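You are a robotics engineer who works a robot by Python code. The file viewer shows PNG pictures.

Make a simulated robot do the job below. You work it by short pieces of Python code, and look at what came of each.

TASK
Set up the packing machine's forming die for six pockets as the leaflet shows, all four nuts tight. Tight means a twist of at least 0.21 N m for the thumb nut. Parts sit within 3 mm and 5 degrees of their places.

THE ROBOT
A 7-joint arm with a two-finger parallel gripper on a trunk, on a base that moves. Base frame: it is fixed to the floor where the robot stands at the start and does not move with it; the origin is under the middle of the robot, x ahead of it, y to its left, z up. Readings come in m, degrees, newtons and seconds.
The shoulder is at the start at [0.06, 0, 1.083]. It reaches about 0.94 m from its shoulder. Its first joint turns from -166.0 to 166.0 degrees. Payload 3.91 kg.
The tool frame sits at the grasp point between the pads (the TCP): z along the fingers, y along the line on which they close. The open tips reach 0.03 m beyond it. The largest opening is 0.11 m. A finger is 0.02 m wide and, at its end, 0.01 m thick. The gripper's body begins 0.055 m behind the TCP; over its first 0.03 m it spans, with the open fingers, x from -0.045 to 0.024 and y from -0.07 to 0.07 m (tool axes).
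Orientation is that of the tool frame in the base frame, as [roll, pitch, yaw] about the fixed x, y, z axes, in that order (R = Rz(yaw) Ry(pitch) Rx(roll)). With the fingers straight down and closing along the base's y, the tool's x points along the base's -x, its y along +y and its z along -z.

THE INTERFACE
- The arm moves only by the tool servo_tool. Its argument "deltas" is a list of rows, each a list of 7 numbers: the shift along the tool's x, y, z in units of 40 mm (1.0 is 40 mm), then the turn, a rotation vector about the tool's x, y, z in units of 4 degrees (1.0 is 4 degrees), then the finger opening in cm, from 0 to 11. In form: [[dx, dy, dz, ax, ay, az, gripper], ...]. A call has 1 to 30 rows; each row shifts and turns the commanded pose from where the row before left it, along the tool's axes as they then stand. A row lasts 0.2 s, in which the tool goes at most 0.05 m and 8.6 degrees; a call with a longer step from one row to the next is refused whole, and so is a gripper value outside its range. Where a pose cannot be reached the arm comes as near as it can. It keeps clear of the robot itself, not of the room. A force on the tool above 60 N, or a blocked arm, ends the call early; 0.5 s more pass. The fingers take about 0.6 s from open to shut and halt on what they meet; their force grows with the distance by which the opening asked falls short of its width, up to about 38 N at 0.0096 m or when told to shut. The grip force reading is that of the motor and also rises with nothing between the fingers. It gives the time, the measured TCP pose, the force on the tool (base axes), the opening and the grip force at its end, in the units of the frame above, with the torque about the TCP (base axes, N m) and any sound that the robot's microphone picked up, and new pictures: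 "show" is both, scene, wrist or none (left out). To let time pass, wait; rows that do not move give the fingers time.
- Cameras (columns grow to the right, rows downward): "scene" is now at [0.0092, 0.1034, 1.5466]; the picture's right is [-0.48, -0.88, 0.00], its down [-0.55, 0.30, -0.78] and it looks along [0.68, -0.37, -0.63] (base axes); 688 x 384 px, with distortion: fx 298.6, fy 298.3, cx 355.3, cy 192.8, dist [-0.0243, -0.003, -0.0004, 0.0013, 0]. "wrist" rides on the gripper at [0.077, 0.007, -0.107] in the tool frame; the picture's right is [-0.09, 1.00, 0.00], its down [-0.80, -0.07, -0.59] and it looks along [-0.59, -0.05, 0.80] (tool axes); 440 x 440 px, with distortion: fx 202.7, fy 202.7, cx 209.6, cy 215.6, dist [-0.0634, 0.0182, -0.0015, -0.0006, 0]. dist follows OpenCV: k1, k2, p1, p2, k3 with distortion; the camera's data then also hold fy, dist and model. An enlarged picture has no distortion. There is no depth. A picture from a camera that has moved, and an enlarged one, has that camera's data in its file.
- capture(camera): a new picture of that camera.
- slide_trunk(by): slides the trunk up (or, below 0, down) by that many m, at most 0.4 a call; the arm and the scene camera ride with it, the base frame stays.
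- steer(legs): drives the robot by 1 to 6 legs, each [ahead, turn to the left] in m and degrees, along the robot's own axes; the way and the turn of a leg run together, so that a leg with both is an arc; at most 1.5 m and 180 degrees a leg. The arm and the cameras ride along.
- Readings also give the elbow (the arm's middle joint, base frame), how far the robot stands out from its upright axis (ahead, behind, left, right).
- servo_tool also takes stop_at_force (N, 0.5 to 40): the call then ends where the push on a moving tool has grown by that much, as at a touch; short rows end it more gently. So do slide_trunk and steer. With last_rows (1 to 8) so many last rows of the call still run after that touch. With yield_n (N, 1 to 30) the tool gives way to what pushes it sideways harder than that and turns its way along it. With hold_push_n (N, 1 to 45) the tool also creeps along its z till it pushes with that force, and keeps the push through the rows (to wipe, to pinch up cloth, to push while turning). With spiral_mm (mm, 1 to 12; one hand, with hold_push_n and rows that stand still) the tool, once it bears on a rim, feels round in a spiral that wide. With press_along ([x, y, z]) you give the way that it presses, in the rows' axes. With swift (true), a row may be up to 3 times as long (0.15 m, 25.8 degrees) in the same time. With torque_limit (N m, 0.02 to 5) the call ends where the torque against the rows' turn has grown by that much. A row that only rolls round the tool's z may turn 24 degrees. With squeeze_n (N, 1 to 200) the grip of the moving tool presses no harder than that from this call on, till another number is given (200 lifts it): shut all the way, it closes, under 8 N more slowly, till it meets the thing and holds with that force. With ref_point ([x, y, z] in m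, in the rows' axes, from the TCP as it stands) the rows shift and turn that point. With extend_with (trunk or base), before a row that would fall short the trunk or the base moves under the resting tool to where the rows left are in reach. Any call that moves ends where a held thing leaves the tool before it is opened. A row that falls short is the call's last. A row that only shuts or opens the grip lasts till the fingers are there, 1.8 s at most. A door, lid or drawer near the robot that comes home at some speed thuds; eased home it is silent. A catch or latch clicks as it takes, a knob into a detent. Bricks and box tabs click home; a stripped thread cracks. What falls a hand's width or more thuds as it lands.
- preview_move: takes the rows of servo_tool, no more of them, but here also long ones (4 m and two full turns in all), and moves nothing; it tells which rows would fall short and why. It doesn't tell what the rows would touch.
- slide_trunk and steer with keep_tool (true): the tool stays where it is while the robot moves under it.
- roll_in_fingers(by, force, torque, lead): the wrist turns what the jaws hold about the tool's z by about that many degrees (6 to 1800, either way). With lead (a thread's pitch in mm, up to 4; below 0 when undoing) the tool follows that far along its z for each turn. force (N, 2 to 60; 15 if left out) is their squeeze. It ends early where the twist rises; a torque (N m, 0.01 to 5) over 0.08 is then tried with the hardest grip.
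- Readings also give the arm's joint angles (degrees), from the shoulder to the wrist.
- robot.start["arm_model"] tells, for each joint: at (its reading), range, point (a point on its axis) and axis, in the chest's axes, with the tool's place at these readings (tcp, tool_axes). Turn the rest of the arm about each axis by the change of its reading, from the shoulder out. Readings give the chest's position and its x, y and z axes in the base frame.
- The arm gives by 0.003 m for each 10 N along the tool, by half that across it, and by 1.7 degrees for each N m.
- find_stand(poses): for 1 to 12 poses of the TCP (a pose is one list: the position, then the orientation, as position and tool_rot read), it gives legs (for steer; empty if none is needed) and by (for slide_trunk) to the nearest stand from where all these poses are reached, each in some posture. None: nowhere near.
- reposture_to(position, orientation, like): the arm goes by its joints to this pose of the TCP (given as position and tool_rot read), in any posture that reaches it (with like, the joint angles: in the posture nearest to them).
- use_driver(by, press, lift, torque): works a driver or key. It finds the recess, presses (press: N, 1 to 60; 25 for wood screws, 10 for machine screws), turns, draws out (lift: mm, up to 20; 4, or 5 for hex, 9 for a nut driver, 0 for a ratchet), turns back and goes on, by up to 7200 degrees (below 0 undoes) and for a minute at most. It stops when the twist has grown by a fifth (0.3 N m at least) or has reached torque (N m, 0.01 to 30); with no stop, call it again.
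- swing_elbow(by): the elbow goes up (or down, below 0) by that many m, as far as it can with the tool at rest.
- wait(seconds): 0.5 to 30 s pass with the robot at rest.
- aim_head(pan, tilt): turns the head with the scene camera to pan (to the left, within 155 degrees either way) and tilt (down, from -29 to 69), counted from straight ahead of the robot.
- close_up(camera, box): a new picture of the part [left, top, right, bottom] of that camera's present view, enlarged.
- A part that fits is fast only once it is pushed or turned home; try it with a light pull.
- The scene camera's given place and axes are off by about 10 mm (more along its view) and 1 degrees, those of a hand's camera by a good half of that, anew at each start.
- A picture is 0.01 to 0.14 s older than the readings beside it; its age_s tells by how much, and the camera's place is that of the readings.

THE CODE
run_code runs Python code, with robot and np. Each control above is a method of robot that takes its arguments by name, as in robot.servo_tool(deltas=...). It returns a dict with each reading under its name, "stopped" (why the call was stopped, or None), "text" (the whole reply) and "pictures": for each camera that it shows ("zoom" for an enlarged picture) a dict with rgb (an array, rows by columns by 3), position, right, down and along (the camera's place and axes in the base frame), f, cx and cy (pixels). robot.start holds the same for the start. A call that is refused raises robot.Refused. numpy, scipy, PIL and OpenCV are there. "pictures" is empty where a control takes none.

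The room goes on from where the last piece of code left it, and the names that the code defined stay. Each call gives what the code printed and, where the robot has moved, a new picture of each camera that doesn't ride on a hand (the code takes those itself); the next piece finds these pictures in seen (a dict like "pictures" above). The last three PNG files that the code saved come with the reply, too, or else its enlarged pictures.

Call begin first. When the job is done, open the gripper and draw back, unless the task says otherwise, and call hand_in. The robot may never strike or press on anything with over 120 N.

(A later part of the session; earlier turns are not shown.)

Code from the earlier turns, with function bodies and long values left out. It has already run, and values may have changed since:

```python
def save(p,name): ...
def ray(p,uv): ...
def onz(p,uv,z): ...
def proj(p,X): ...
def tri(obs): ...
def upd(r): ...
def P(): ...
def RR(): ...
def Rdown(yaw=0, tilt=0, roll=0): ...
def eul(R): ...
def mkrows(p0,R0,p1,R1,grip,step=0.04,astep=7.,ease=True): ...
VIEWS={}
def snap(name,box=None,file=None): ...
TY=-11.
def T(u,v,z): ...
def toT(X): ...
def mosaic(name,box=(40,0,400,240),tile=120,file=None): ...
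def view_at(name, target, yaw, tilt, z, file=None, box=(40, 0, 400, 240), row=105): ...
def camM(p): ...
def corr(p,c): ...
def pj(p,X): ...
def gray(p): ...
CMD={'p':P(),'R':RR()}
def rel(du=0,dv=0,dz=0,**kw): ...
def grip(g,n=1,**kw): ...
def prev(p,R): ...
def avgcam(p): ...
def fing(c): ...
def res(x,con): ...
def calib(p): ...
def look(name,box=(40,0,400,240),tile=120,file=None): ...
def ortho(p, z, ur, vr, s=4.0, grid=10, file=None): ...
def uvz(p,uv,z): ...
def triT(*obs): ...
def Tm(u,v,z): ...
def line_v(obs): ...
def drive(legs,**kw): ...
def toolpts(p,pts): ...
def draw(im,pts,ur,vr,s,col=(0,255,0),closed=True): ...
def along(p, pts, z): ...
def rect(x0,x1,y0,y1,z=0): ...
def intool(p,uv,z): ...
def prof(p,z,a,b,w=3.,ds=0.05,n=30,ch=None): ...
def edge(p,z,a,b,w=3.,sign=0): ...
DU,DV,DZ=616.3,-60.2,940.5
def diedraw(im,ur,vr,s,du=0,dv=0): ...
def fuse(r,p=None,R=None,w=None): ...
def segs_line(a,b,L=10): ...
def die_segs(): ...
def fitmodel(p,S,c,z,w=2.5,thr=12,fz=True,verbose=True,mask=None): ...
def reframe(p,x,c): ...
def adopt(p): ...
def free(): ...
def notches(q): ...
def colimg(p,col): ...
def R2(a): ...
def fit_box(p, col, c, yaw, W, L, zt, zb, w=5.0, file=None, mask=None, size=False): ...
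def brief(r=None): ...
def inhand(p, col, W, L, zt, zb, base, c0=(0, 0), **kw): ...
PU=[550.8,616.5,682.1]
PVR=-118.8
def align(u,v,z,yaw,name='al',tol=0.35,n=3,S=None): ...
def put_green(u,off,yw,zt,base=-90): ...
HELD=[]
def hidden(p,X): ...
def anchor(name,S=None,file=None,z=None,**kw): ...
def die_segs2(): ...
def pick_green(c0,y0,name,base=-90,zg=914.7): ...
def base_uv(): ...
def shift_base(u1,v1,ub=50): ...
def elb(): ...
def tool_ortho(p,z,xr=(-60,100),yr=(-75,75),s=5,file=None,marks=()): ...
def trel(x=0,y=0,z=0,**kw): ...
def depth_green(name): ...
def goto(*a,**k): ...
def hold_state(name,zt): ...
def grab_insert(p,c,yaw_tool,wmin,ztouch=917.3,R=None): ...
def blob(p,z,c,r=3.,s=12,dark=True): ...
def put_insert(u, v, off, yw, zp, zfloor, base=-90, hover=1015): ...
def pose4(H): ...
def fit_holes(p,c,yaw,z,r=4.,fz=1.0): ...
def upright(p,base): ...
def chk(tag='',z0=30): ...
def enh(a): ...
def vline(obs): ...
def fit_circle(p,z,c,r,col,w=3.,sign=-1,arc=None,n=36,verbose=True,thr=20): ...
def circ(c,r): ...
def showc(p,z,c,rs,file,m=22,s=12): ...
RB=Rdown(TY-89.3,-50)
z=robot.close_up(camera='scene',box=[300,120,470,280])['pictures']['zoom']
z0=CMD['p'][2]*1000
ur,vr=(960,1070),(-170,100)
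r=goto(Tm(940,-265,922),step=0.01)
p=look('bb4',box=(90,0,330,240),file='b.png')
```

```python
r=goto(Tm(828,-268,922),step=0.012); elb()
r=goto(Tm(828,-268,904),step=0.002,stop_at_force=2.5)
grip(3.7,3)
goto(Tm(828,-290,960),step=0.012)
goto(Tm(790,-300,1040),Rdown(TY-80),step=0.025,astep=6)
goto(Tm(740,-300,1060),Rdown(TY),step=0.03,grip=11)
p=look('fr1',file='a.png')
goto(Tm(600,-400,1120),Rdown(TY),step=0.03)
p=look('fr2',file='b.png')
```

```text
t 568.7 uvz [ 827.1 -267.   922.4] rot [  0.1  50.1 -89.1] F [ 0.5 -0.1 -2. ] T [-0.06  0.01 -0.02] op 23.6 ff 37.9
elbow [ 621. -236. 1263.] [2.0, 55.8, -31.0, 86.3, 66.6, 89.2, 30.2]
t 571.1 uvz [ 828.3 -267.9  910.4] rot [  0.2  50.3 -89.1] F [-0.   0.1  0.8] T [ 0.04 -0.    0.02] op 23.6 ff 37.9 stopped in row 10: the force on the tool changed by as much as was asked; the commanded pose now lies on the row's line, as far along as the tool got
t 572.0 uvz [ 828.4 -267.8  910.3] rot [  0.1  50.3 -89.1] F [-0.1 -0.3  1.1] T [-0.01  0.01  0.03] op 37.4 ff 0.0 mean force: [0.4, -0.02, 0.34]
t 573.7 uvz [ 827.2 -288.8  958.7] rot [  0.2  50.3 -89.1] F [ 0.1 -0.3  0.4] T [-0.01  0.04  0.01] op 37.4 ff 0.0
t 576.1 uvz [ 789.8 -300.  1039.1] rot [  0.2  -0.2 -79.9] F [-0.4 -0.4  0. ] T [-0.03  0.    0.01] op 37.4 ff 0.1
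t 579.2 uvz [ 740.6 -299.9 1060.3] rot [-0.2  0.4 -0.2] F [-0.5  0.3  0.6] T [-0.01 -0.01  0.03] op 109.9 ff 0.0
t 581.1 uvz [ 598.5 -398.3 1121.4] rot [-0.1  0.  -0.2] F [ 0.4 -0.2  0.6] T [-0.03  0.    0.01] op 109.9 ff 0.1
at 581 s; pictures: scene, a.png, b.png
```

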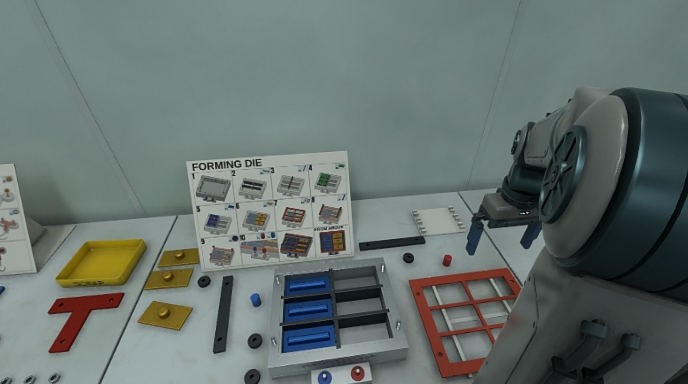

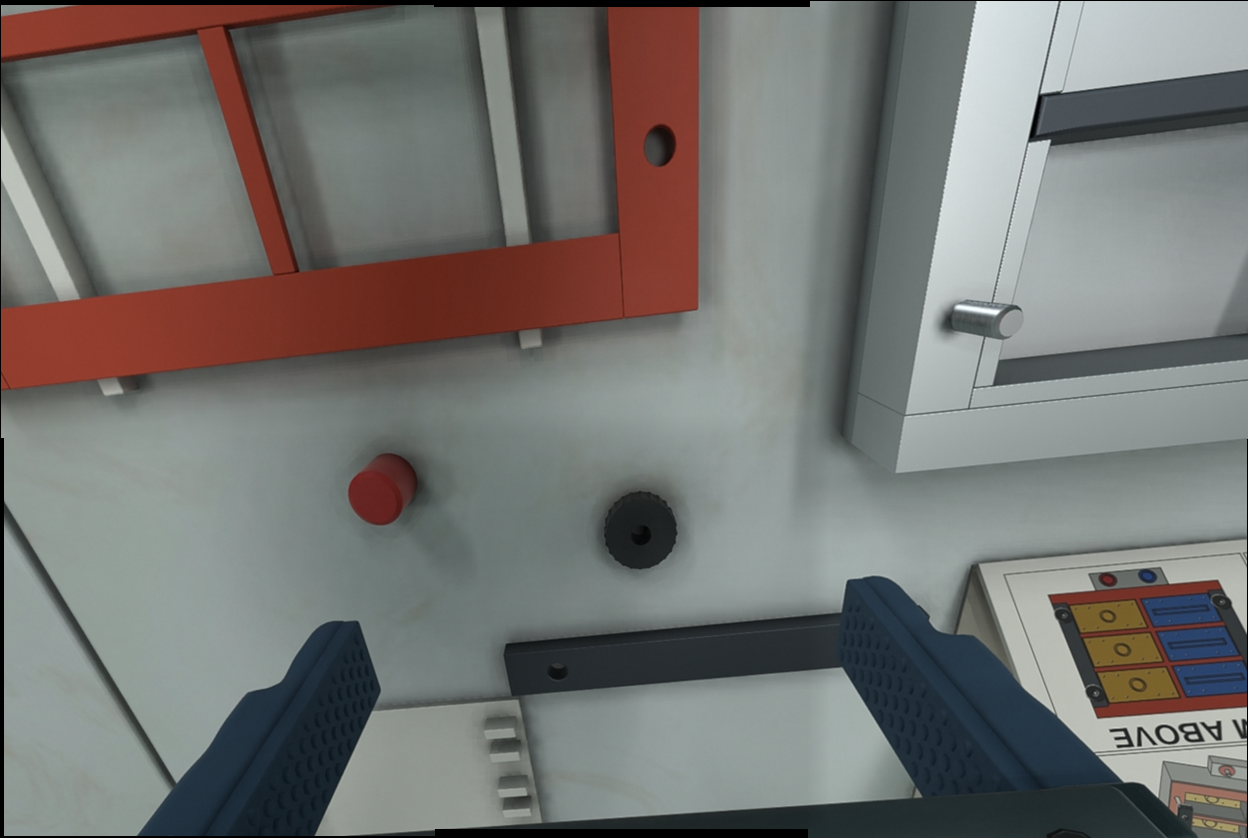

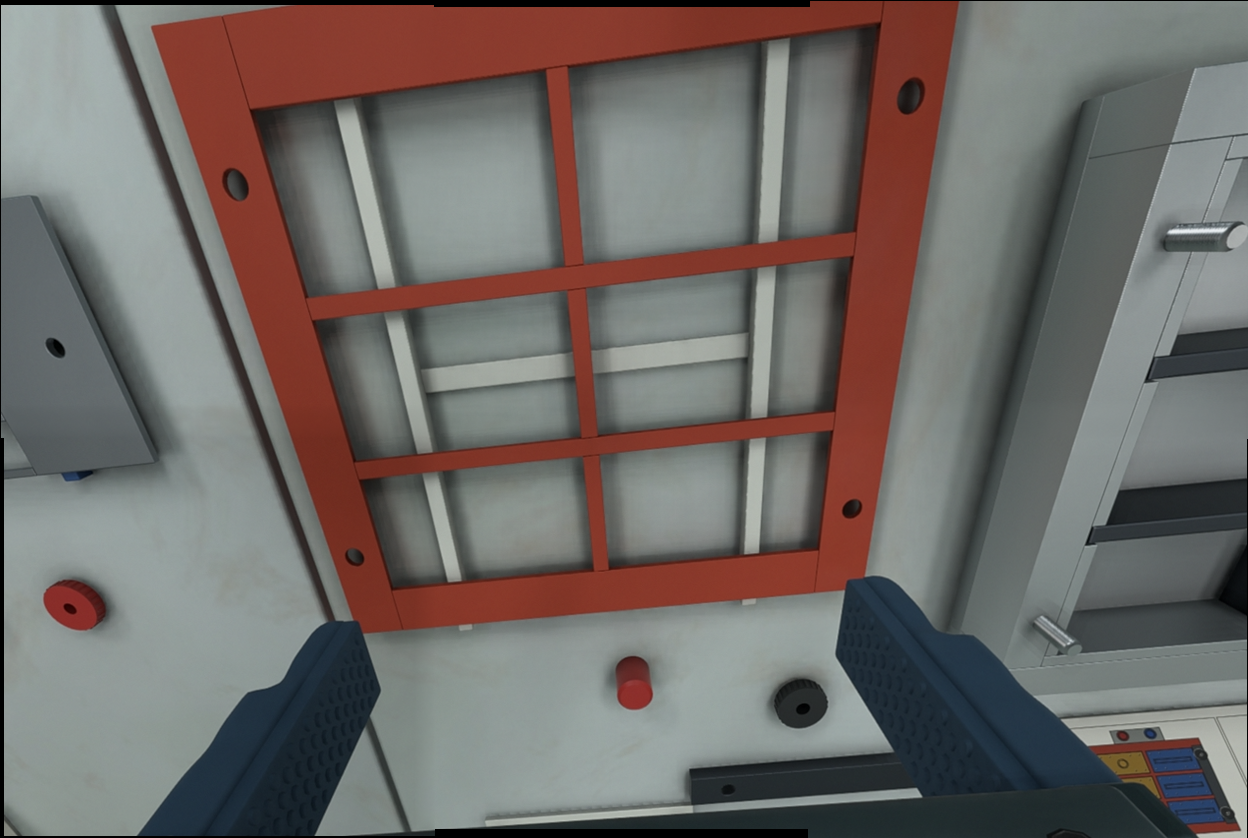

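```python
goto(Tm(560,-220,1200),Rdown(TY))
shift_base(200,45)
goto(Tm(665,338,1020),Rdown(TY-16),grip=3.6); elb()
goto(Tm(665,338,965),step=0.015)
p=look('y1',file='a.png'); c,yw,zz=fit_holes(p,(666,337),-16.3,889.3)
```

```text
t 582.9 uvz [ 561.4 -219.5 1200.2] rot [-0.3 -0.1 -0.2] F [-0.6  0.1  0. ] T [ 0.03 -0.    0.01] op 109.9 ff 0.1
t 593.3 uvz [ 385.3   29.9 1198.4] rot [-0.1  0.1 -0.2] F [ 0.8 -0.3 -0.2] T [-0.02 -0.01  0.01] op 109.9 ff 0.1
chest uvz [  52.8   47.  1076.7] heading -0.1999999999999993
t 595.1 uvz [ 532.2   28.5 1199.9] rot [-0.2  0.1 -0.2] F [-0.2 -0.9  0. ] T [-0.02  0.04  0.  ] op 109.9 ff 0.0
chest uvz [ 201.1   46.2 1078.4] heading -0.40000000000000036
t 597.7 uvz [ 666.1  338.1 1019. ] rot [ -0.1   0.1 -15.8] F [ 0.1 -0.7  0.5] T [0.06 0.03 0.  ] op 36.4 ff 0.1
elbow [ 413.  173. 1403.] [-41.8, 25.6, -7.0, 101.5, 3.8, 53.2, 48.4]
t 599.0 uvz [666.6 337.5 965.5] rot [  0.    0.1 -15.8] F [-0.3 -1.  -0.1] T [0.   0.   0.03] op 36.4 ff 0.1
Traceback (most recent call last):
  File "code95", line 6, in <module>
    p=look('y1',file='a.png'); c,yw,zz=fit_holes(p,(666,337),-16.3,889.3)
                                       ~~~~~~~~~^^^^^^^^^^^^^^^^^^^^^^^^^
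  File "code79", line 5, in fit_holes
    assert len(obs)>=3,len(obs)
           ^^^^^^^^^^^
AssertionError: 0
at 599 s; pictures: scene, a.png
```

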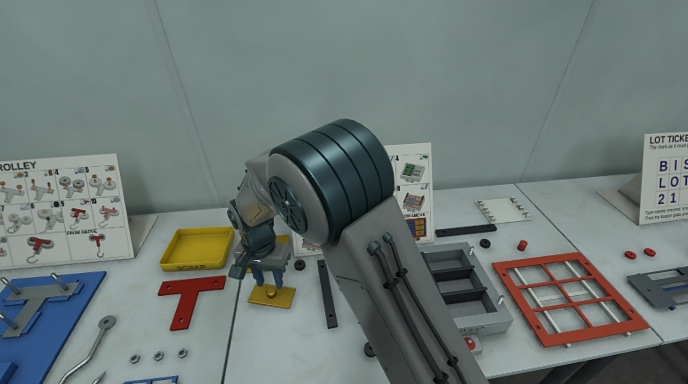

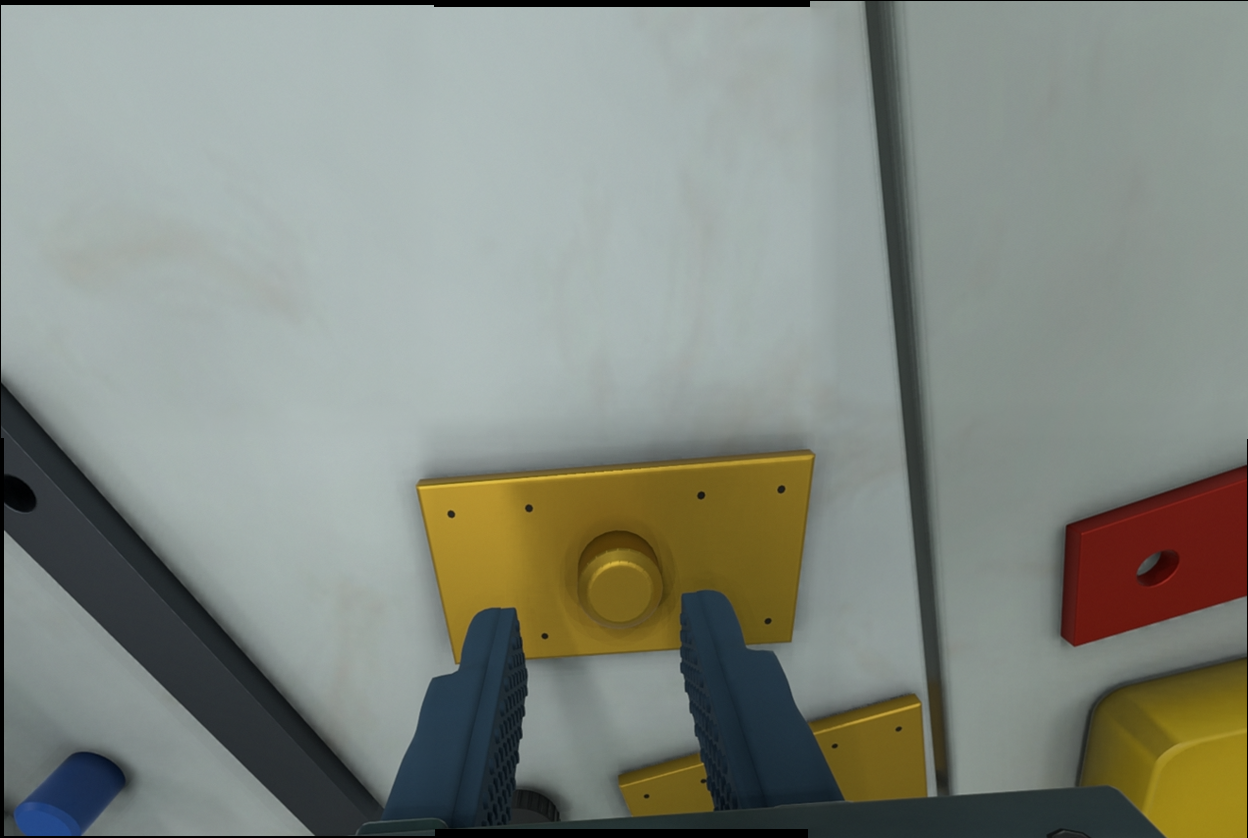

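```python
Hh=uvz(p,[(451,514),(781,489)],889.3)[:,:2]; d=Hh[1]-Hh[0]; y0=np.degrees(np.arctan2(-d[0],d[1])); c0=Hh.mean(0)+R2(y0)@[20,0]; print(c0,y0)
c,yw,zz=fit_holes(p,c0,y0,889.3)
def chk(tag='',z0=30,base=0):
    p=look('chk',box=(90,100,330,220),tile=120)
    print(tag,end=' '); return fit_holes(upright(p,base),(0,0),0,1000-z0,fz=10)
grab_insert(p,c,yw,0.02)
c,yw,zz=chk('lifted'); save(VIEWS['chk'],'a.png')
```

```text
[671.0547 341.897 ] -16.717182799316387
holes 5 c [671.13 341.8 ] yaw -16.79 z 888.9 rms 0.01
t 602.7 uvz [671.3 342.6 918.6] rot [  0.    0.1 -16.9] F [0.3 0.5 0. ] T [-0.01  0.01 -0.01] op 36.4 ff 0.1 stopped in row 10: the force on the tool changed by as much as was asked; the commanded pose now lies on the row's line, as far along as the tool got
t 604.3 uvz [671.  342.7 919.6] rot [  0.    0.1 -16.9] F [ 0.4 -0.1  0.4] T [ 0.06 -0.05  0.  ] op 23.1 ff 37.9 mean force: [0.05, -0.13, 0.16]
t 606.0 uvz [670.7 342.1 926.7] rot [  0.    0.1 -16.9] F [ 0.2 -0.5 -1.5] T [-0.    0.02  0.01] op 23.1 ff 38.4 mean force: [0.11, 0.15, -1.31]
lifted holes 4 c [ 0.4  -0.08] yaw -0.05 z 969.9 rms 0.00
at 606 s; pictures: scene, a.png
```

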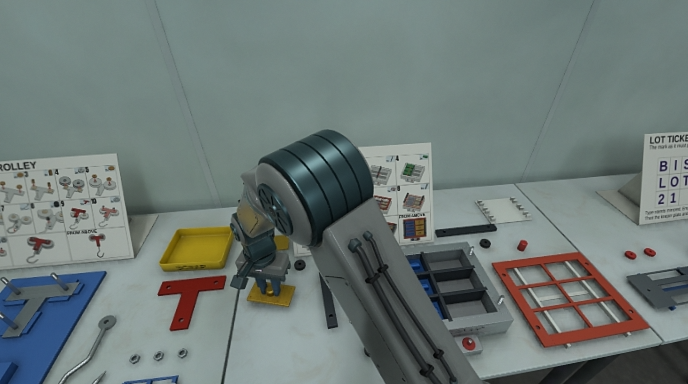

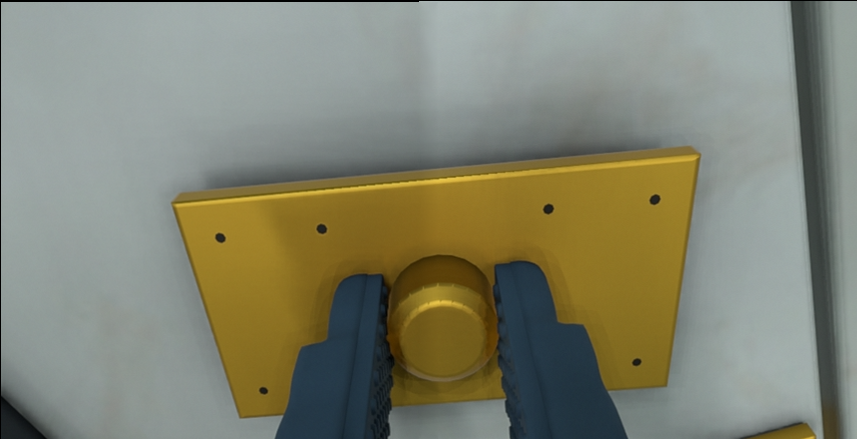

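```python
def put_gold(u):
    free()
    goto(Tm(640,200,1015),Rdown(TY),step=0.018,quiet=True)
    goto(Tm(u,PVR,1015),Rdown(TY),step=0.018)
    c,yw,zz=chk('carried'); zp=1000-zz
    qq=upright(VIEWS['chk'],0); print('  far holes',[blob(qq,zz,c+R2(yw)@h,3) for h in np.array([(20,46),(20,-46.)])])
    HELD[:]=[(-28,28,-55,55,zp,zp+8)]
    uu,vv,yy=u-c[0],PVR-c[1],-yw
    zh=940.5+zp+7+4
    goto(Tm(uu,vv,zh),Rdown(TY+yy),step=0.012,quiet=True)
    q=align(uu,vv,zh,yy,tol=0.35,n=3)
    r=goto(Tm(uu,vv,zh-11),Rdown(TY+yy),step=0.002,stop_at_force=4)
    if not r['stopped']: r=goto(Tm(uu,vv,897+zp+7-4),step=0.003,stop_at_force=5)
    zb=P()[2]*1000-zp-7; print('plate bottom at',round(zb,1))
    return abs(zb-897)<2.2
goto(Tm(660,320,1015),step=0.015)
ok=put_gold(682.2); print(ok)
q=look('y2',file='a.png')
```

```text
t 607.9 uvz [ 658.4  320.6 1014.8] rot [  0.    0.  -16.9] F [ 0.7 -0.3 -1.6] T [ 0.   -0.01  0.01] op 23.1 ff 38.3
t 614.2 uvz [ 682.5 -119.8 1015.1] rot [0.1 0.  0.1] F [-0.9 -1.3 -1.3] T [0.   0.   0.01] op 23.1 ff 38.0
carried holes 4 c [ 0.43 -0.08] yaw -0.05 z 969.9 rms 0.01
  far holes [array([20.5076, 45.9249]), array([ 20.4414, -46.143 ])]
tool in die frame [ 681.87 -118.09  983.01] [ 0.03 -0.02  0.06] shift [0.1 0.6 1.8] fit du,dv 0.05 -0.07 yaw -0.02 dz -0.10; inliers 27/27 (u 10, v 17) rms 0.17
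tool in die frame [ 681.87 -119.06  980.51] [ 0.01 -0.06 -0.15] shift [-0.5  0.5  0.1] fit du,dv -0.01 -0.00 yaw -0.00 dz -0.01; inliers 28/28 (u 10, v 18) rms 0.20
t 617.3 uvz [ 682.2 -118.   970.1] rot [0.1 0.  0.1] F [-0.2 -0.  -1.2] T [0. 0. 0.] op 23.1 ff 37.9
t 621.0 uvz [ 681.7 -119.3  933.2] rot [-0.   0.   0.1] F [0.5 0.1 0.8] T [0.   0.03 0.02] op 23.1 ff 37.9 stopped in row 15: the force on the tool changed by as much as was asked; the commanded pose now lies on the row's line, as far along as the tool got
plate bottom at 896.1
True
at 621 s; pictures: scene, a.png
```

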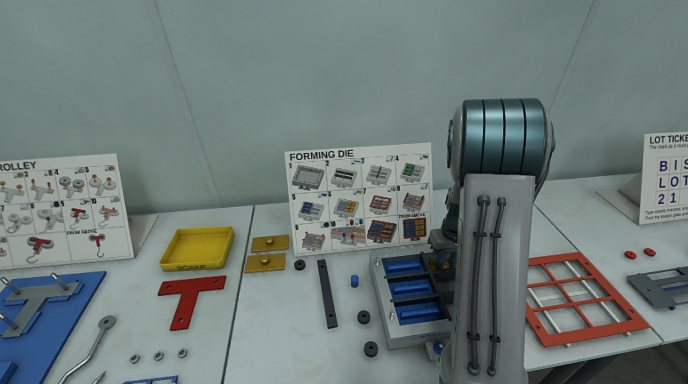

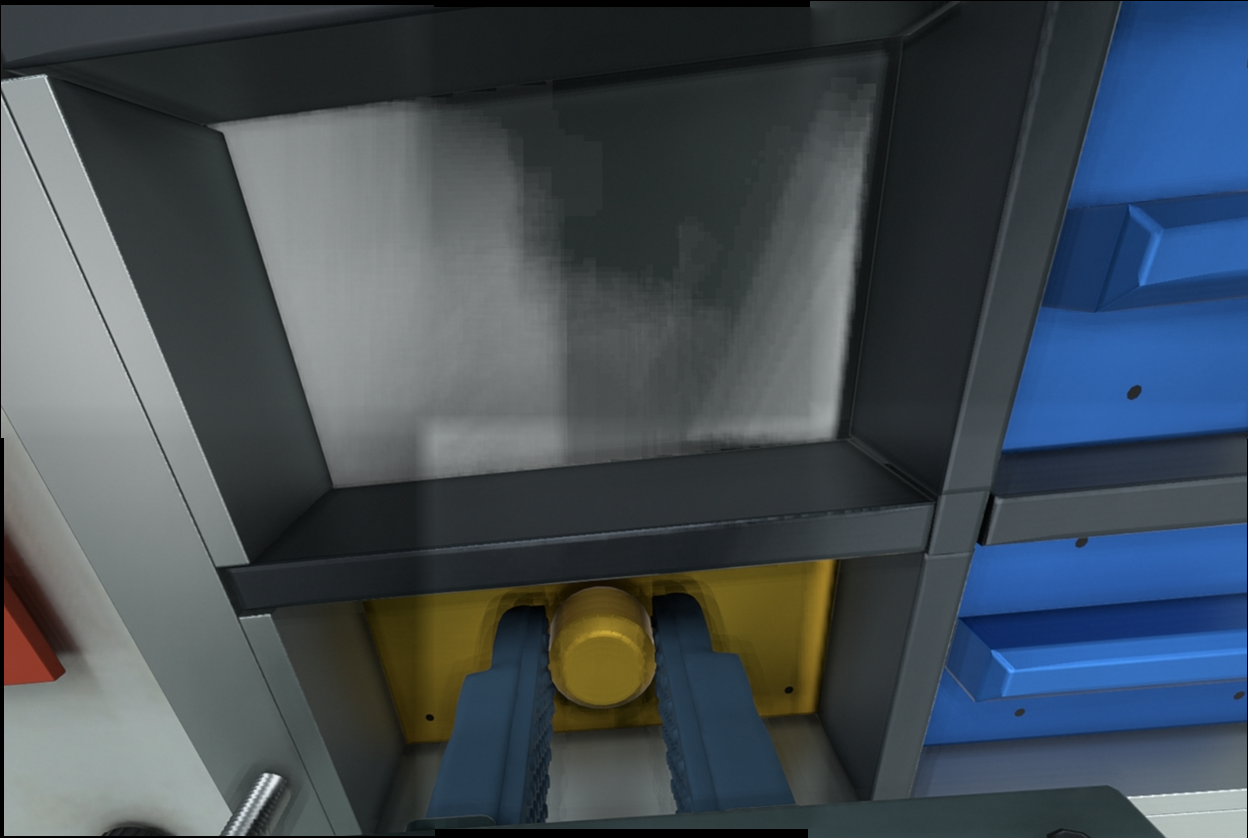

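```python
def leave(g=3.2):
    grip(g,2); free(); HELD[:]=[]
    rel(dz=0.085,step=0.012,quiet=True)
leave()
goto(Tm(680,340,1020),Rdown(TY-1),grip=3.6,quiet=True)
goto(Tm(780,372,965),step=0.02); elb()
p=look('y3'); c,yw,zz=fit_holes(p,(780.6,368.7),-1,889.3)
grab_insert(p,c,yw,0.02)
chk('lifted')
goto(Tm(700,360,945),step=0.015,quiet=True)
goto(Tm(660,320,1015),step=0.015,quiet=True)
ok=put_gold(616.4); print(ok)
q=look('y2',file='a.png')
```

```text
t 621.5 uvz [ 681.7 -119.2  933.1] rot [-0.   0.   0.1] F [ 0.1 -0.1  0.6] T [ 0.01  0.04 -0.02] op 32.2 ff 0.0 mean force: [0.17, 0.42, 0.04]
t 628.7 uvz [779.7 372.4 964.4] rot [ 0.2  0.2 -0.8] F [ 0.1 -0.8 -0.3] T [-0.02 -0.01  0.  ] op 36.0 ff 0.0
elbow [ 502.  213. 1324.] [-35.7, 45.4, -5.1, 77.0, 4.4, 57.9, 30.3]
holes 4 c [781.31 368.14] yaw -1.23 z 889.7 rms 0.01
t 632.2 uvz [780.2 367.2 918.6] rot [ 0.2  0.1 -0.8] F [0.5 0.1 1.1] T [-0.05 -0.02  0.04] op 36.0 ff 0.5 stopped in row 10: the force on the tool changed by as much as was asked; the commanded pose now lies on the row's line, as far along as the tool got
t 633.8 uvz [781.7 369.4 919.3] rot [-0.4 -0.3 -1.3] F [-0.   0.2  0.5] T [-0.09 -0.05 -0.03] op 22.9 ff 38.4 mean force: [0.31, -0.28, 0.63]
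t 635.5 uvz [780.  369.5 926.6] rot [-0.2 -0.2 -1.3] F [ 0.  -0.7 -1.3] T [-0.    0.01 -0.02] op 22.9 ff 37.6 mean force: [-0.16, -0.14, -1.54]
lifted holes 4 c [-0.26 -0.01] yaw -0.07 z 970.1 rms 0.02
t 645.5 uvz [ 615.3 -119.  1015.4] rot [-0.2 -0.2 -0.2] F [ 0.5  0.1 -1.1] T [-0.01  0.02  0.03] op 22.9 ff 37.8
carried holes 4 c [-0.25 -0.03] yaw -0.06 z 970.0 rms 0.02
  far holes [array([19.6951, 45.9975]), array([ 19.4829, -45.8551])]
tool in die frame [ 615.58 -118.    981.41] [-0.12  0.01 -0.06] shift [-0.8  0.4 -0.4] fit du,dv 0.01 0.01 yaw -0.00 dz 0.03; inliers 28/28 (u 11, v 17) rms 0.11
tool in die frame [ 617.   -118.97  980.92] [-0.17  0.01 -0.07] shift [-0.1  0.1 -1.3] fit du,dv -0.01 0.02 yaw 0.00 dz 0.04; inliers 26/26 (u 9, v 17) rms 0.11
tool in die frame [ 616.99 -119.61  981.25] [ 0.27 -0.06  0.4 ] shift [ 0.2  0.2 -1.4] fit du,dv 0.00 0.01 yaw 0.00 dz 0.02; inliers 26/27 (u 10, v 16) rms 0.11
t 649.4 uvz [ 617.1 -119.7  971.2] rot [-0.1  0.1 -0. ] F [ 0.2 -0.8 -1.3] T [0.02 0.01 0.04] op 22.9 ff 38.0
t 653.0 uvz [ 616.2 -118.   933. ] rot [-0.1  0.2 -0. ] F [ 0.   0.8 -1.4] T [-0.01 -0.02 -0.01] op 22.9 ff 38.2 stopped in row 15: the force on the tool changed by as much as was asked; the commanded pose now lies on the row's line, as far along as the tool got
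plate bottom at 896.0
True
at 653 s; pictures: scene, a.png
```

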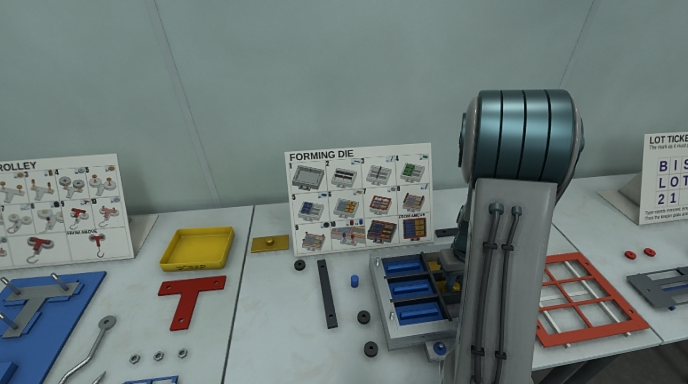

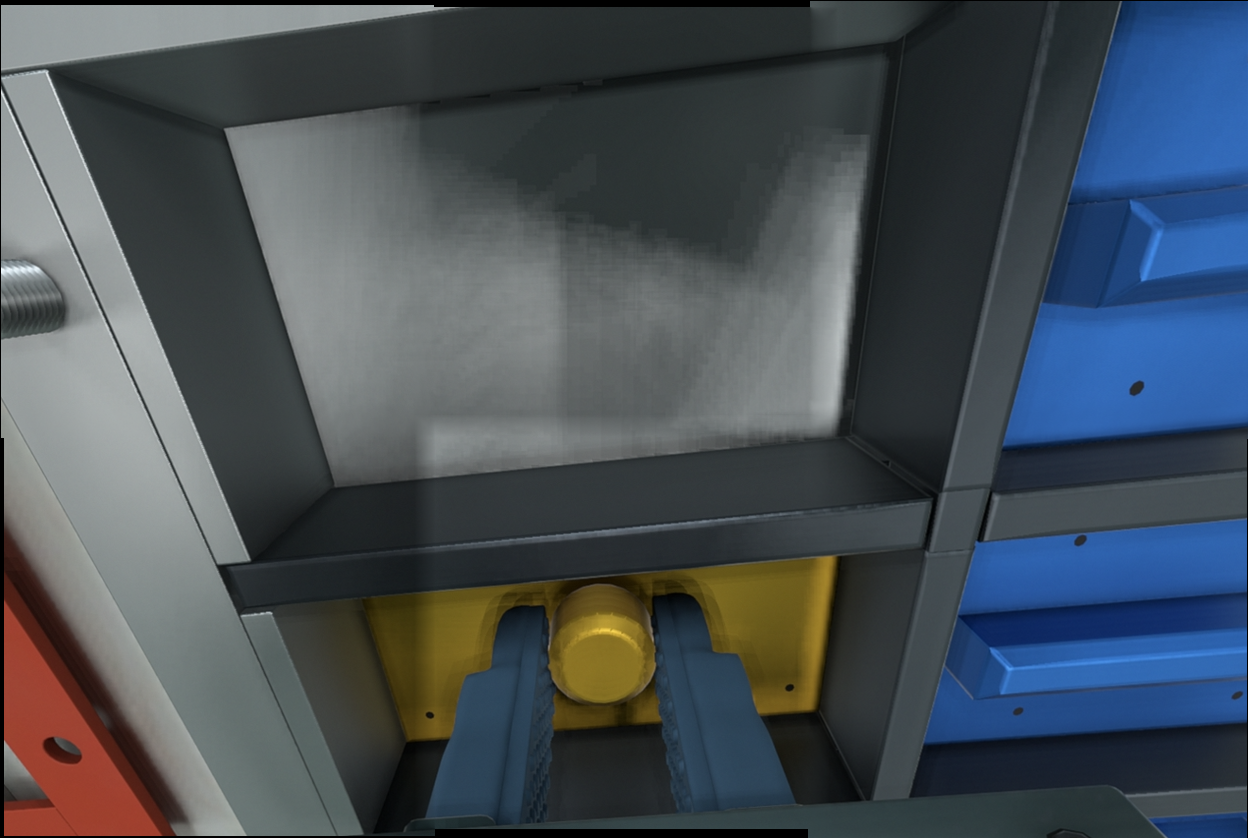

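```python
leave()
goto(Tm(660,340,1020),Rdown(TY-90),grip=3.6); 
r=robot.swing_elbow(by=0.2); fuse(r); elb()
goto(Tm(780,385,975),step=0.02,quiet=True)
r=goto(Tm(853,380,965),step=0.012,stop_at_force=4); elb(); assert not r['stopped']
r=goto(Tm(853,364,960),step=0.008,stop_at_force=4); elb(); assert not r['stopped']
p=look('y4',file='a.png'); c,yw,zz=fit_holes(p,(854.2,361.3),0,889.3)
upd(robot.aim_head(pan=10,tilt=42))
z=robot.close_up(camera='scene',box=[230,60,450,280])['pictures']['zoom']; save(z,'b.png')
```

```text
t 653.9 uvz [ 616.4 -118.1  933. ] rot [-0.1  0.2 -0.1] F [ 0.5 -0.5  0.1] T [ 0.    0.   -0.05] op 32.1 ff 0.1 mean force: [0.12, 0.0, -0.25]
t 659.4 uvz [ 659.2  339.4 1021.4] rot [  0.    0.1 -90. ] F [ 0.1 -0.7 -0.2] T [-0.01  0.04  0.02] op 35.6 ff 0.1
elbow [ 396.  197. 1409.] [-52.4, 26.2, -19.9, 102.9, 11.0, 52.6, 117.0]
t 665.3 uvz [853.7 380.3 964.7] rot [ -0.1   0.  -89.8] F [ 0.6 -0.5  0.5] T [ 0.01  0.   -0.03] op 35.6 ff 0.0
elbow [ 542.  240. 1257.] [-37.3, 57.8, -17.1, 54.0, 15.4, 70.0, 112.0]
t 666.7 uvz [853.  363.9 960.6] rot [  0.    0.  -89.8] F [ 0.1 -0.8  0.3] T [-0.02  0.01  0.02] op 35.6 ff 0.0
elbow [ 543.  236. 1264.] [-36.5, 56.5, -17.1, 57.6, 15.4, 67.8, 110.3]
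holes 5 c [853.14 360.46] yaw 0.26 z 889.2 rms 0.02
at 668 s; pictures: scene, a.png, b.png
```

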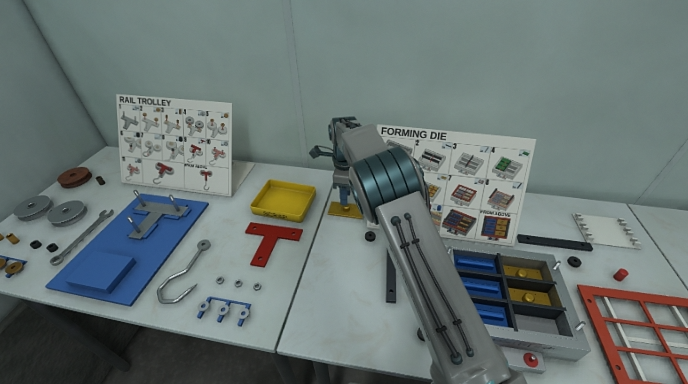

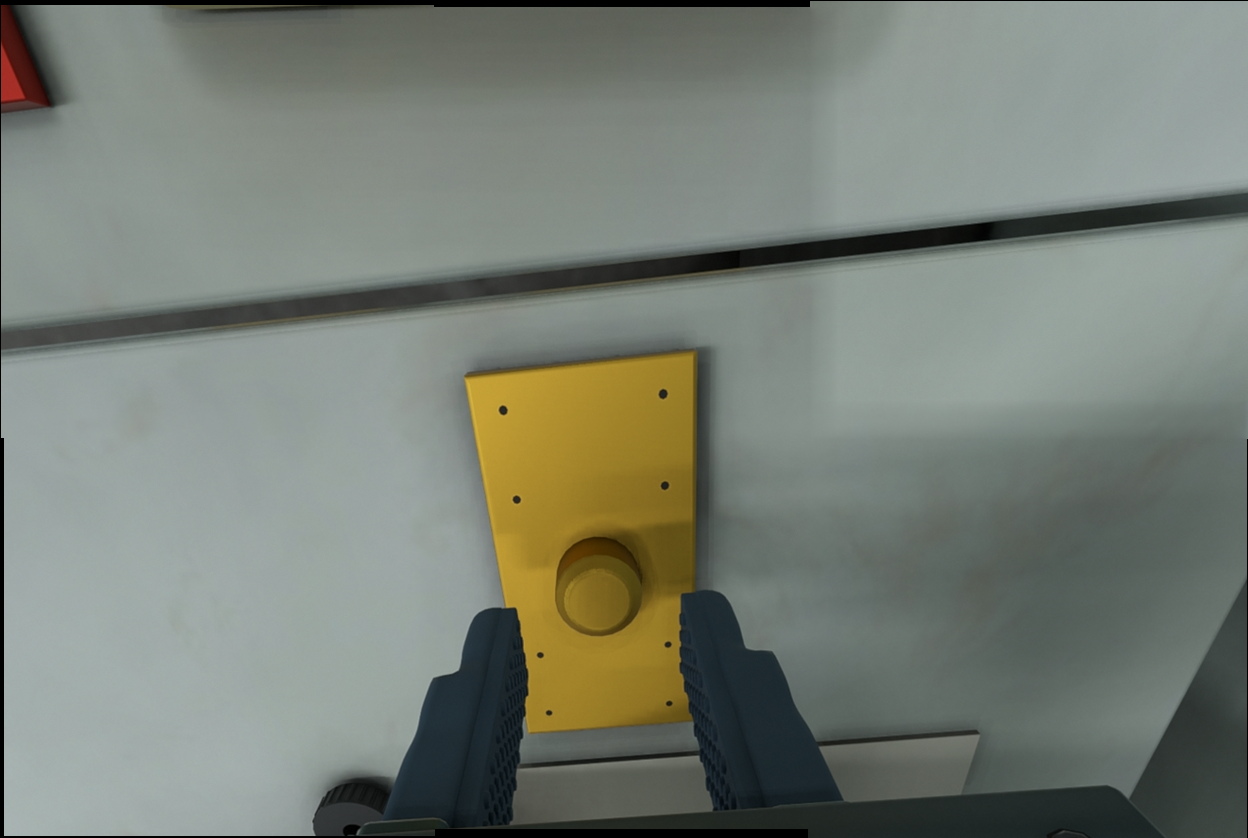

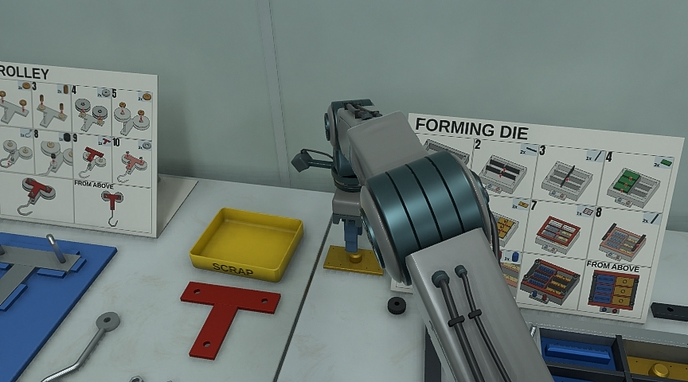

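```python
grab_insert(p,c,yw-90,0.02)
goto(Tm(840,372,928),step=0.01,quiet=True)
goto(Tm(680,360,928),step=0.015)
r=goto(Tm(680,360,914),step=0.002,stop_at_force=2.5)
grip(3.6,2)
rel(dz=0.045,step=0.012,quiet=True)
goto(Tm(680,360,965),Rdown(TY),quiet=True)
p=look('y5'); c,yw,zz=fit_holes(p,(680,360),0,889.3)
grab_insert(p,c,yw,0.02)
chk('lifted')
goto(Tm(660,320,1015),step=0.015,quiet=True)
ok=put_gold(550.6); print(ok)
q=look('y2',file='a.png')
```

```text
t 671.4 uvz [853.3 362.3 917.1] rot [ -0.1   0.  -89.8] F [ 0.2 -0.7  0.3] T [-0.04  0.02 -0.01] op 35.6 ff 0.1 stopped in row 9: the force on the tool changed by as much as was asked; the commanded pose now lies on the row's line, as far along as the tool got
t 673.1 uvz [853.2 361.1 919.4] rot [  0.    0.  -89.8] F [-0.1  0.4  0.2] T [ 0.02 -0.03 -0.02] op 23.0 ff 38.2 mean force: [-0.16, 0.0, 0.35]
t 674.8 uvz [853.3 360.2 926.8] rot [ -0.1   0.  -89.8] F [ 0.1  0.4 -0.7] T [-0.02  0.01 -0.01] op 23.0 ff 38.0 mean force: [-0.06, -0.01, -1.45]
t 678.7 uvz [680.7 361.2 927.6] rot [ -0.1   0.  -89.8] F [-0.2  0.4 -1.9] T [0.03 0.02 0.  ] op 23.0 ff 37.7
t 680.7 uvz [681.1 359.3 918.8] rot [ -0.1   0.  -89.8] F [-0.2 -1.5 -2.3] T [-0.02 -0.    0.06] op 23.0 ff 38.2 stopped in row 7: the force on the tool changed by as much as was asked; the commanded pose now lies on the row's line, as far along as the tool got
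t 681.4 uvz [682.1 358.5 918.9] rot [ -0.1   0.  -89.8] F [ 0.3 -0.3  1. ] T [ 0.03 -0.01  0.01] op 36.1 ff 0.1 mean force: [0.13, 0.05, -0.4]
holes 4 c [681.86 359.17] yaw 0.51 z 888.9 rms 0.01
t 689.7 uvz [682.4 358.1 917.4] rot [0.1 0.  0.5] F [0.5 0.5 0.1] T [0.   0.04 0.04] op 36.1 ff 0.1 stopped in row 10: the force on the tool changed by as much as was asked; the commanded pose now lies on the row's line, as far along as the tool got
t 691.5 uvz [681.9 358.2 917.5] rot [-0.   0.   0.5] F [ 0.  -0.7  0.4] T [-0.12  0.04 -0.03] op 23.1 ff 37.8 mean force: [0.1, -0.04, 0.31]
t 693.2 uvz [681.9 357.9 927.2] rot [0.1 0.  0.5] F [-0.  -0.5 -2.1] T [-0.01 -0.01 -0.01] op 23.1 ff 37.9 mean force: [-0.07, -0.26, -1.45]
lifted holes 4 c [-0.4  -0.06] yaw -0.25 z 970.0 rms 0.01
t 701.6 uvz [ 549.7 -120.9 1015. ] rot [ 0.2  0.  -0. ] F [ 0.6 -0.5 -1.2] T [ 0.   -0.02 -0.01] op 23.1 ff 37.6
carried holes 4 c [-0.39 -0.06] yaw -0.25 z 970.0 rms 0.00
  far holes [array([19.8306, 45.8854]), array([ 19.3893, -46.1288])]
tool in die frame [ 550.79 -117.51  982.35] [ 0.01 -0.   -0.26] shift [-0.2  0.9  0.1] fit du,dv -0.00 0.02 yaw 0.00 dz 0.02; inliers 28/30 (u 20, v 8) rms 0.07
tool in die frame [ 550.71 -118.41  980.8 ] [0.04 0.03 0.21] shift [0.1 1.3 0.1] fit du,dv 0.00 -0.02 yaw -0.00 dz -0.02; inliers 28/30 (u 20, v 8) rms 0.07
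t 704.8 uvz [ 550.6 -119.3  971.3] rot [0.  0.  0.4] F [-0.4  0.3 -1.4] T [ 0.01 -0.03  0.01] op 23.1 ff 38.1
t 708.4 uvz [ 551.9 -119.9  932.7] rot [-0.1  0.   0.4] F [-0.6  0.1 -1.1] T [-0.07  0.01  0.03] op 23.1 ff 38.0 stopped in row 15: the force on the tool changed by as much as was asked; the commanded pose now lies on the row's line, as far along as the tool got
plate bottom at 895.7
True
at 708 s; pictures: scene, a.png
```

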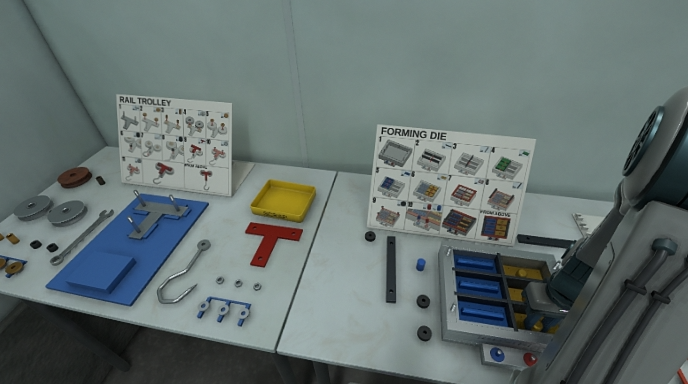

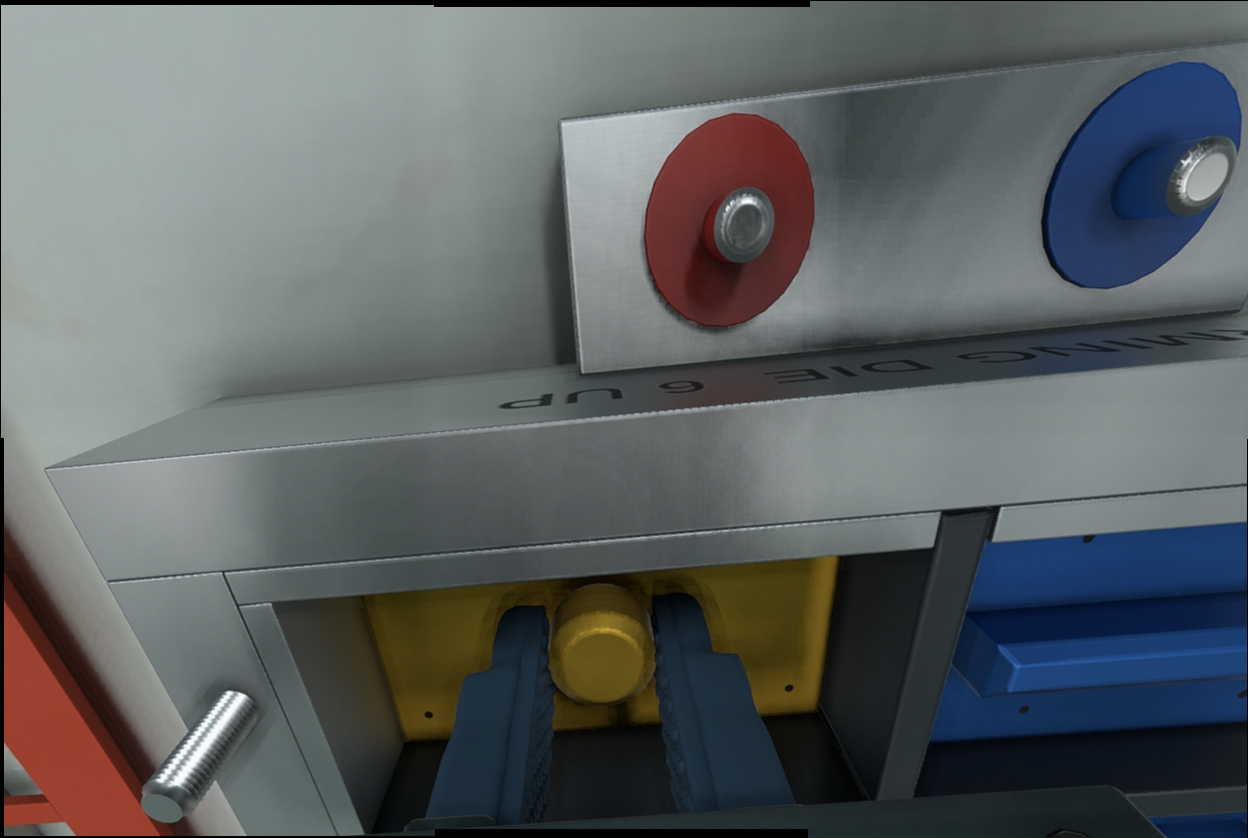

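```python
leave()
goto(Tm(655,-60,1110),Rdown(TY),grip=11)
q=anchor('ov1'); free()
for u in PU:
    try: fit_holes(q,(u,PVR),0,904)
    except Exception as e: print('gold',u,e)
ortho(q,DZ,(470,750),(-215,95),s=3.2,file='a.png')
ortho(VIEWS['fr2'],896,(430,700),(-555,-245),s=3.2,file='b.png')
print(triT(('fr1',(659,144)),('fr2',(852,508))),triT(('fr1',(698,309)),('kc1',(286,496))), triT(('fr2',(852,508)),('kc1',(232,412))))
```

```text
t 709.6 uvz [ 552.  -119.9  932.5] rot [-0.1  0.   0.4] F [-0.8  0.9 -0.3] T [-0.02 -0.01  0.05] op 32.1 ff 0.1 mean force: [-0.06, -0.08, 0.21]
t 713.2 uvz [ 654.6  -59.3 1109.6] rot [-0.1 -0.   0.5] F [ 0.8 -0.4 -0.5] T [0.   0.   0.01] op 109.7 ff 0.0
tool in die frame [ 653.59  -59.47 1108.84] [-0.09  0.06  0.27] shift [-1.  -0.2 -0.4] fit du,dv -0.00 -0.00 yaw 0.00 dz 0.00; inliers 82/94 (u 35, v 47) rms 0.12
holes 8 c [ 550.85 -119.81] yaw 0.08 z 902.1 rms 0.02
holes 8 c [ 615.81 -119.17] yaw -0.05 z 902.3 rms 0.02
holes 5 c [ 682.34 -119.01] yaw -0.19 z 902.5 rms 0.11
(array([ 642.9, -271.6,  896.1]), array([0.3, 0.3])) (array([ 686.1, -259.3,  897.3]), array([1., 1.])) (array([ 642.2, -272.1,  896.9]), array([0.5, 0.5]))
at 713 s; pictures: scene, a.png, b.png
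```

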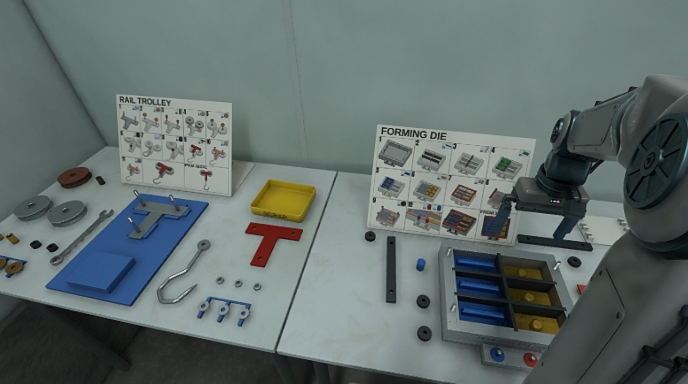

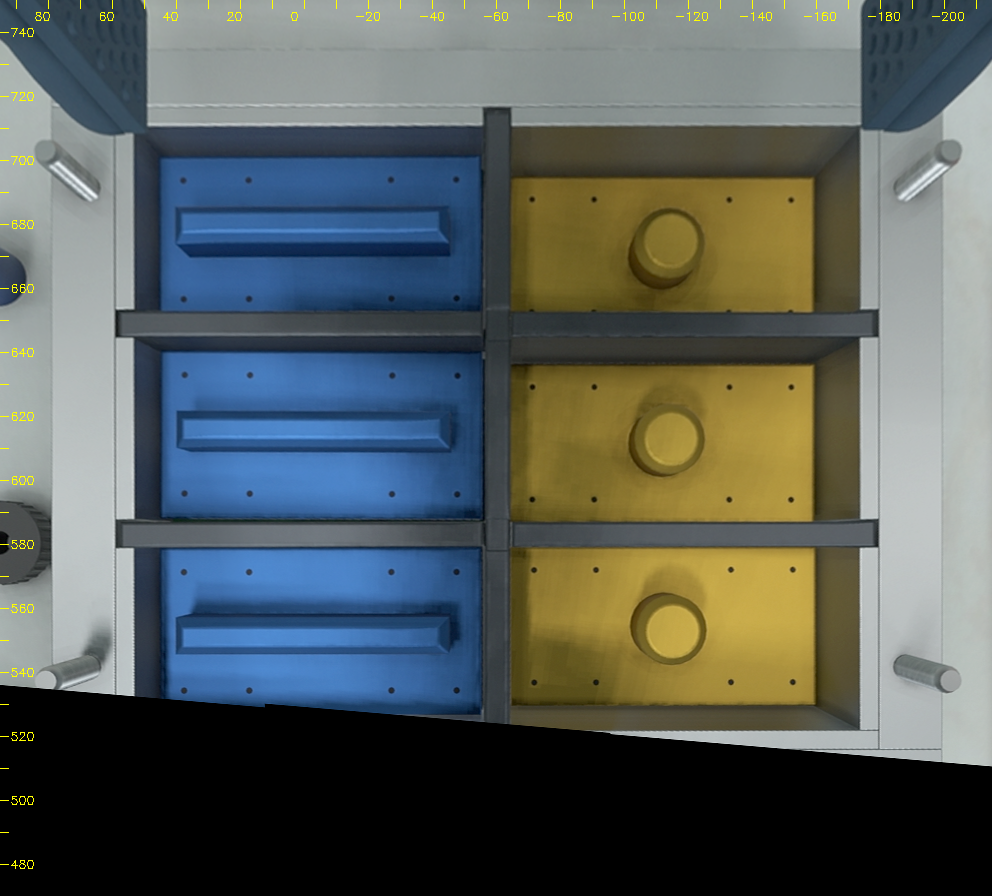

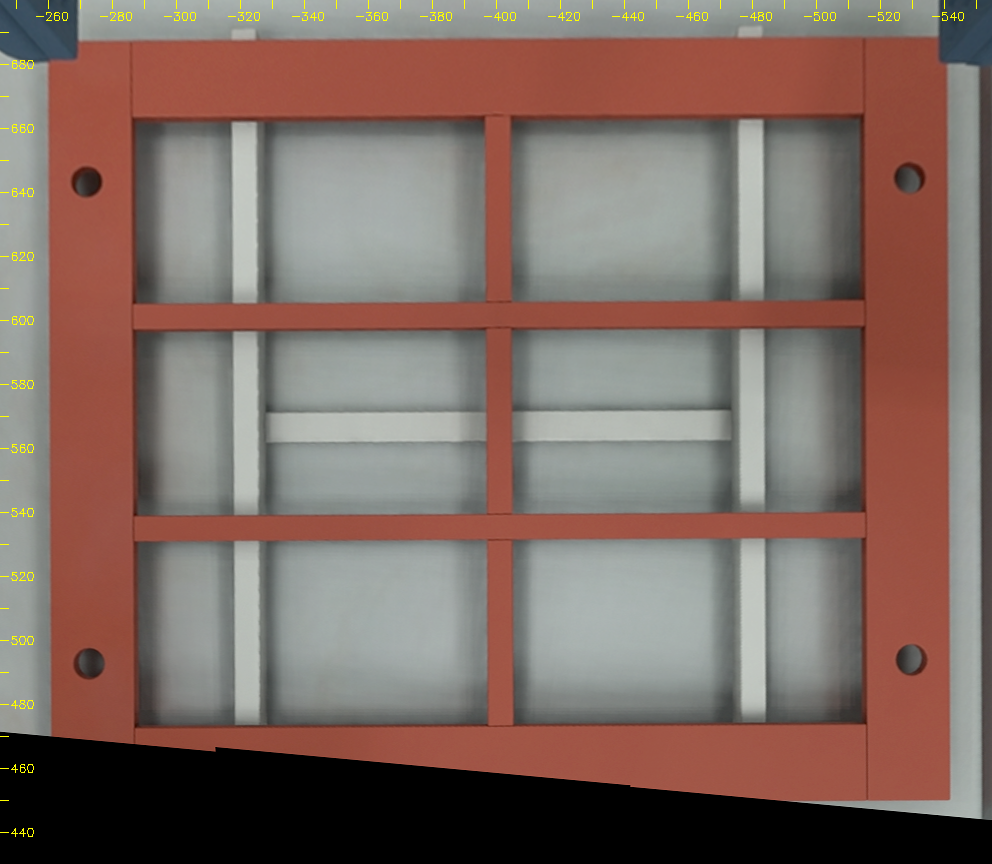

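```python
drive([[-0.05,0]])
def frame_segs(cam,th):
    S=[]
    for u0,u1 in ((-95,-37),(-29,29),(37,95)):
        for v0,v1 in ((-114.2,-4),(4,114.2)):
            for uu,s in ((u0,-1),(u1,1)):   # red lies on side s of the edge
                dz=-th if (cam[0]-uu)*s<0 else 0
                S+=[(a,b,s,1 if dz==0 else 0.4,dz) for a,b in segs_line((uu,v0+5),(uu,v1-5),12)]
            for vv,s in ((v0,-1),(v1,1)):
                dz=-th if (cam[1]-vv)*s<0 else 0
                S+=[(a,b,s,1 if dz==0 else 0.4,dz) for a,b in segs_line((u0+5,vv),(u1-5,vv),12)]
    return S
def fit_frame(p,c,z,th=4.5):
    c=np.array(c,float); q=colimg(p,'r'); keep=HELD[:]; HELD[:]=[]; q0=q
    for w in (3,1.2,1.0):
        S=frame_segs(toT(q['position'])[:2]*1000-c,th)
        x=fitmodel(q,S,c,z,w=w,thr=25,mask=lambda m:hidden(q,Tm(*m,z)),verbose=(w==1.0)); q=reframe(q,x,c)
    HELD[:]=keep
    # pose of the frame in the original view's coordinates
    Rz=q0['R']@q['R'].T; ctr=q0['tcp']+Rz@(Tm(*c,z)-q['tcp']); yaw=np.degrees(np.arctan2(Rz[1,0],Rz[0,0]))
    ctr=toT(ctr)*1000; print('frame',ctr.round(2),'yaw %.2f'%yaw); return ctr,yaw
for th in (3,4,5,6): fit_frame(VIEWS['fr2'],(568.6,-400.8),896.3,th)
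goto(Tm(568.6,-400.8,1040),Rdown(TY+0.25),grip=2.0)
goto(Tm(568.6,-400.8,950),step=0.02)
p=look('fr3',file='a.png')
for th in (4,5): ctr,yw=fit_frame(p,(568.6,-400.8),896.3,th)
```

```text
t 714.4 uvz [ 604.   -60.3 1110.2] rot [-0.  -0.1  0.5] F [-0.  -0.4  1.2] T [ 0.01 -0.02  0.  ] op 109.7 ff 0.0
chest uvz [ 151.1   46.3 1083.8] heading -0.6999999999999993
fit du,dv -0.00 0.00 yaw -0.01 dz 0.00; inliers 143/144 (u 95, v 48) rms 0.13
frame [ 568.58 -400.97  896.3 ] yaw 0.28
fit du,dv -0.01 -0.01 yaw 0.00 dz 0.00; inliers 144/144 (u 96, v 48) rms 0.11
frame [ 568.51 -400.95  897.05] yaw 0.28
fit du,dv 0.00 -0.01 yaw 0.00 dz -0.01; inliers 142/144 (u 94, v 48) rms 0.14
frame [ 568.46 -400.93  897.81] yaw 0.28
fit du,dv 0.00 0.00 yaw -0.00 dz -0.02; inliers 139/144 (u 91, v 48) rms 0.16
frame [ 568.45 -400.91  898.85] yaw 0.28
t 716.8 uvz [ 568.4 -400.4 1036.8] rot [0.  0.  0.6] F [-0.1  0.2  0.3] T [-0.02 -0.02  0.  ] op 19.8 ff 0.1
t 718.5 uvz [ 569.3 -399.7  950.9] rot [-0.1  0.   0.6] F [-0.2 -0.2  0.2] T [ 0.02 -0.02  0.  ] op 19.8 ff 0.1
fit du,dv 0.00 -0.00 yaw -0.00 dz -0.01; inliers 89/98 (u 61, v 28) rms 0.13
frame [ 568.64 -400.73  897.01] yaw 0.24
fit du,dv -0.00 -0.00 yaw 0.00 dz 0.02; inliers 92/98 (u 58, v 34) rms 0.15
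frame [ 568.52 -400.7   897.52] yaw 0.24
at 718 s; pictures: scene, a.png
```

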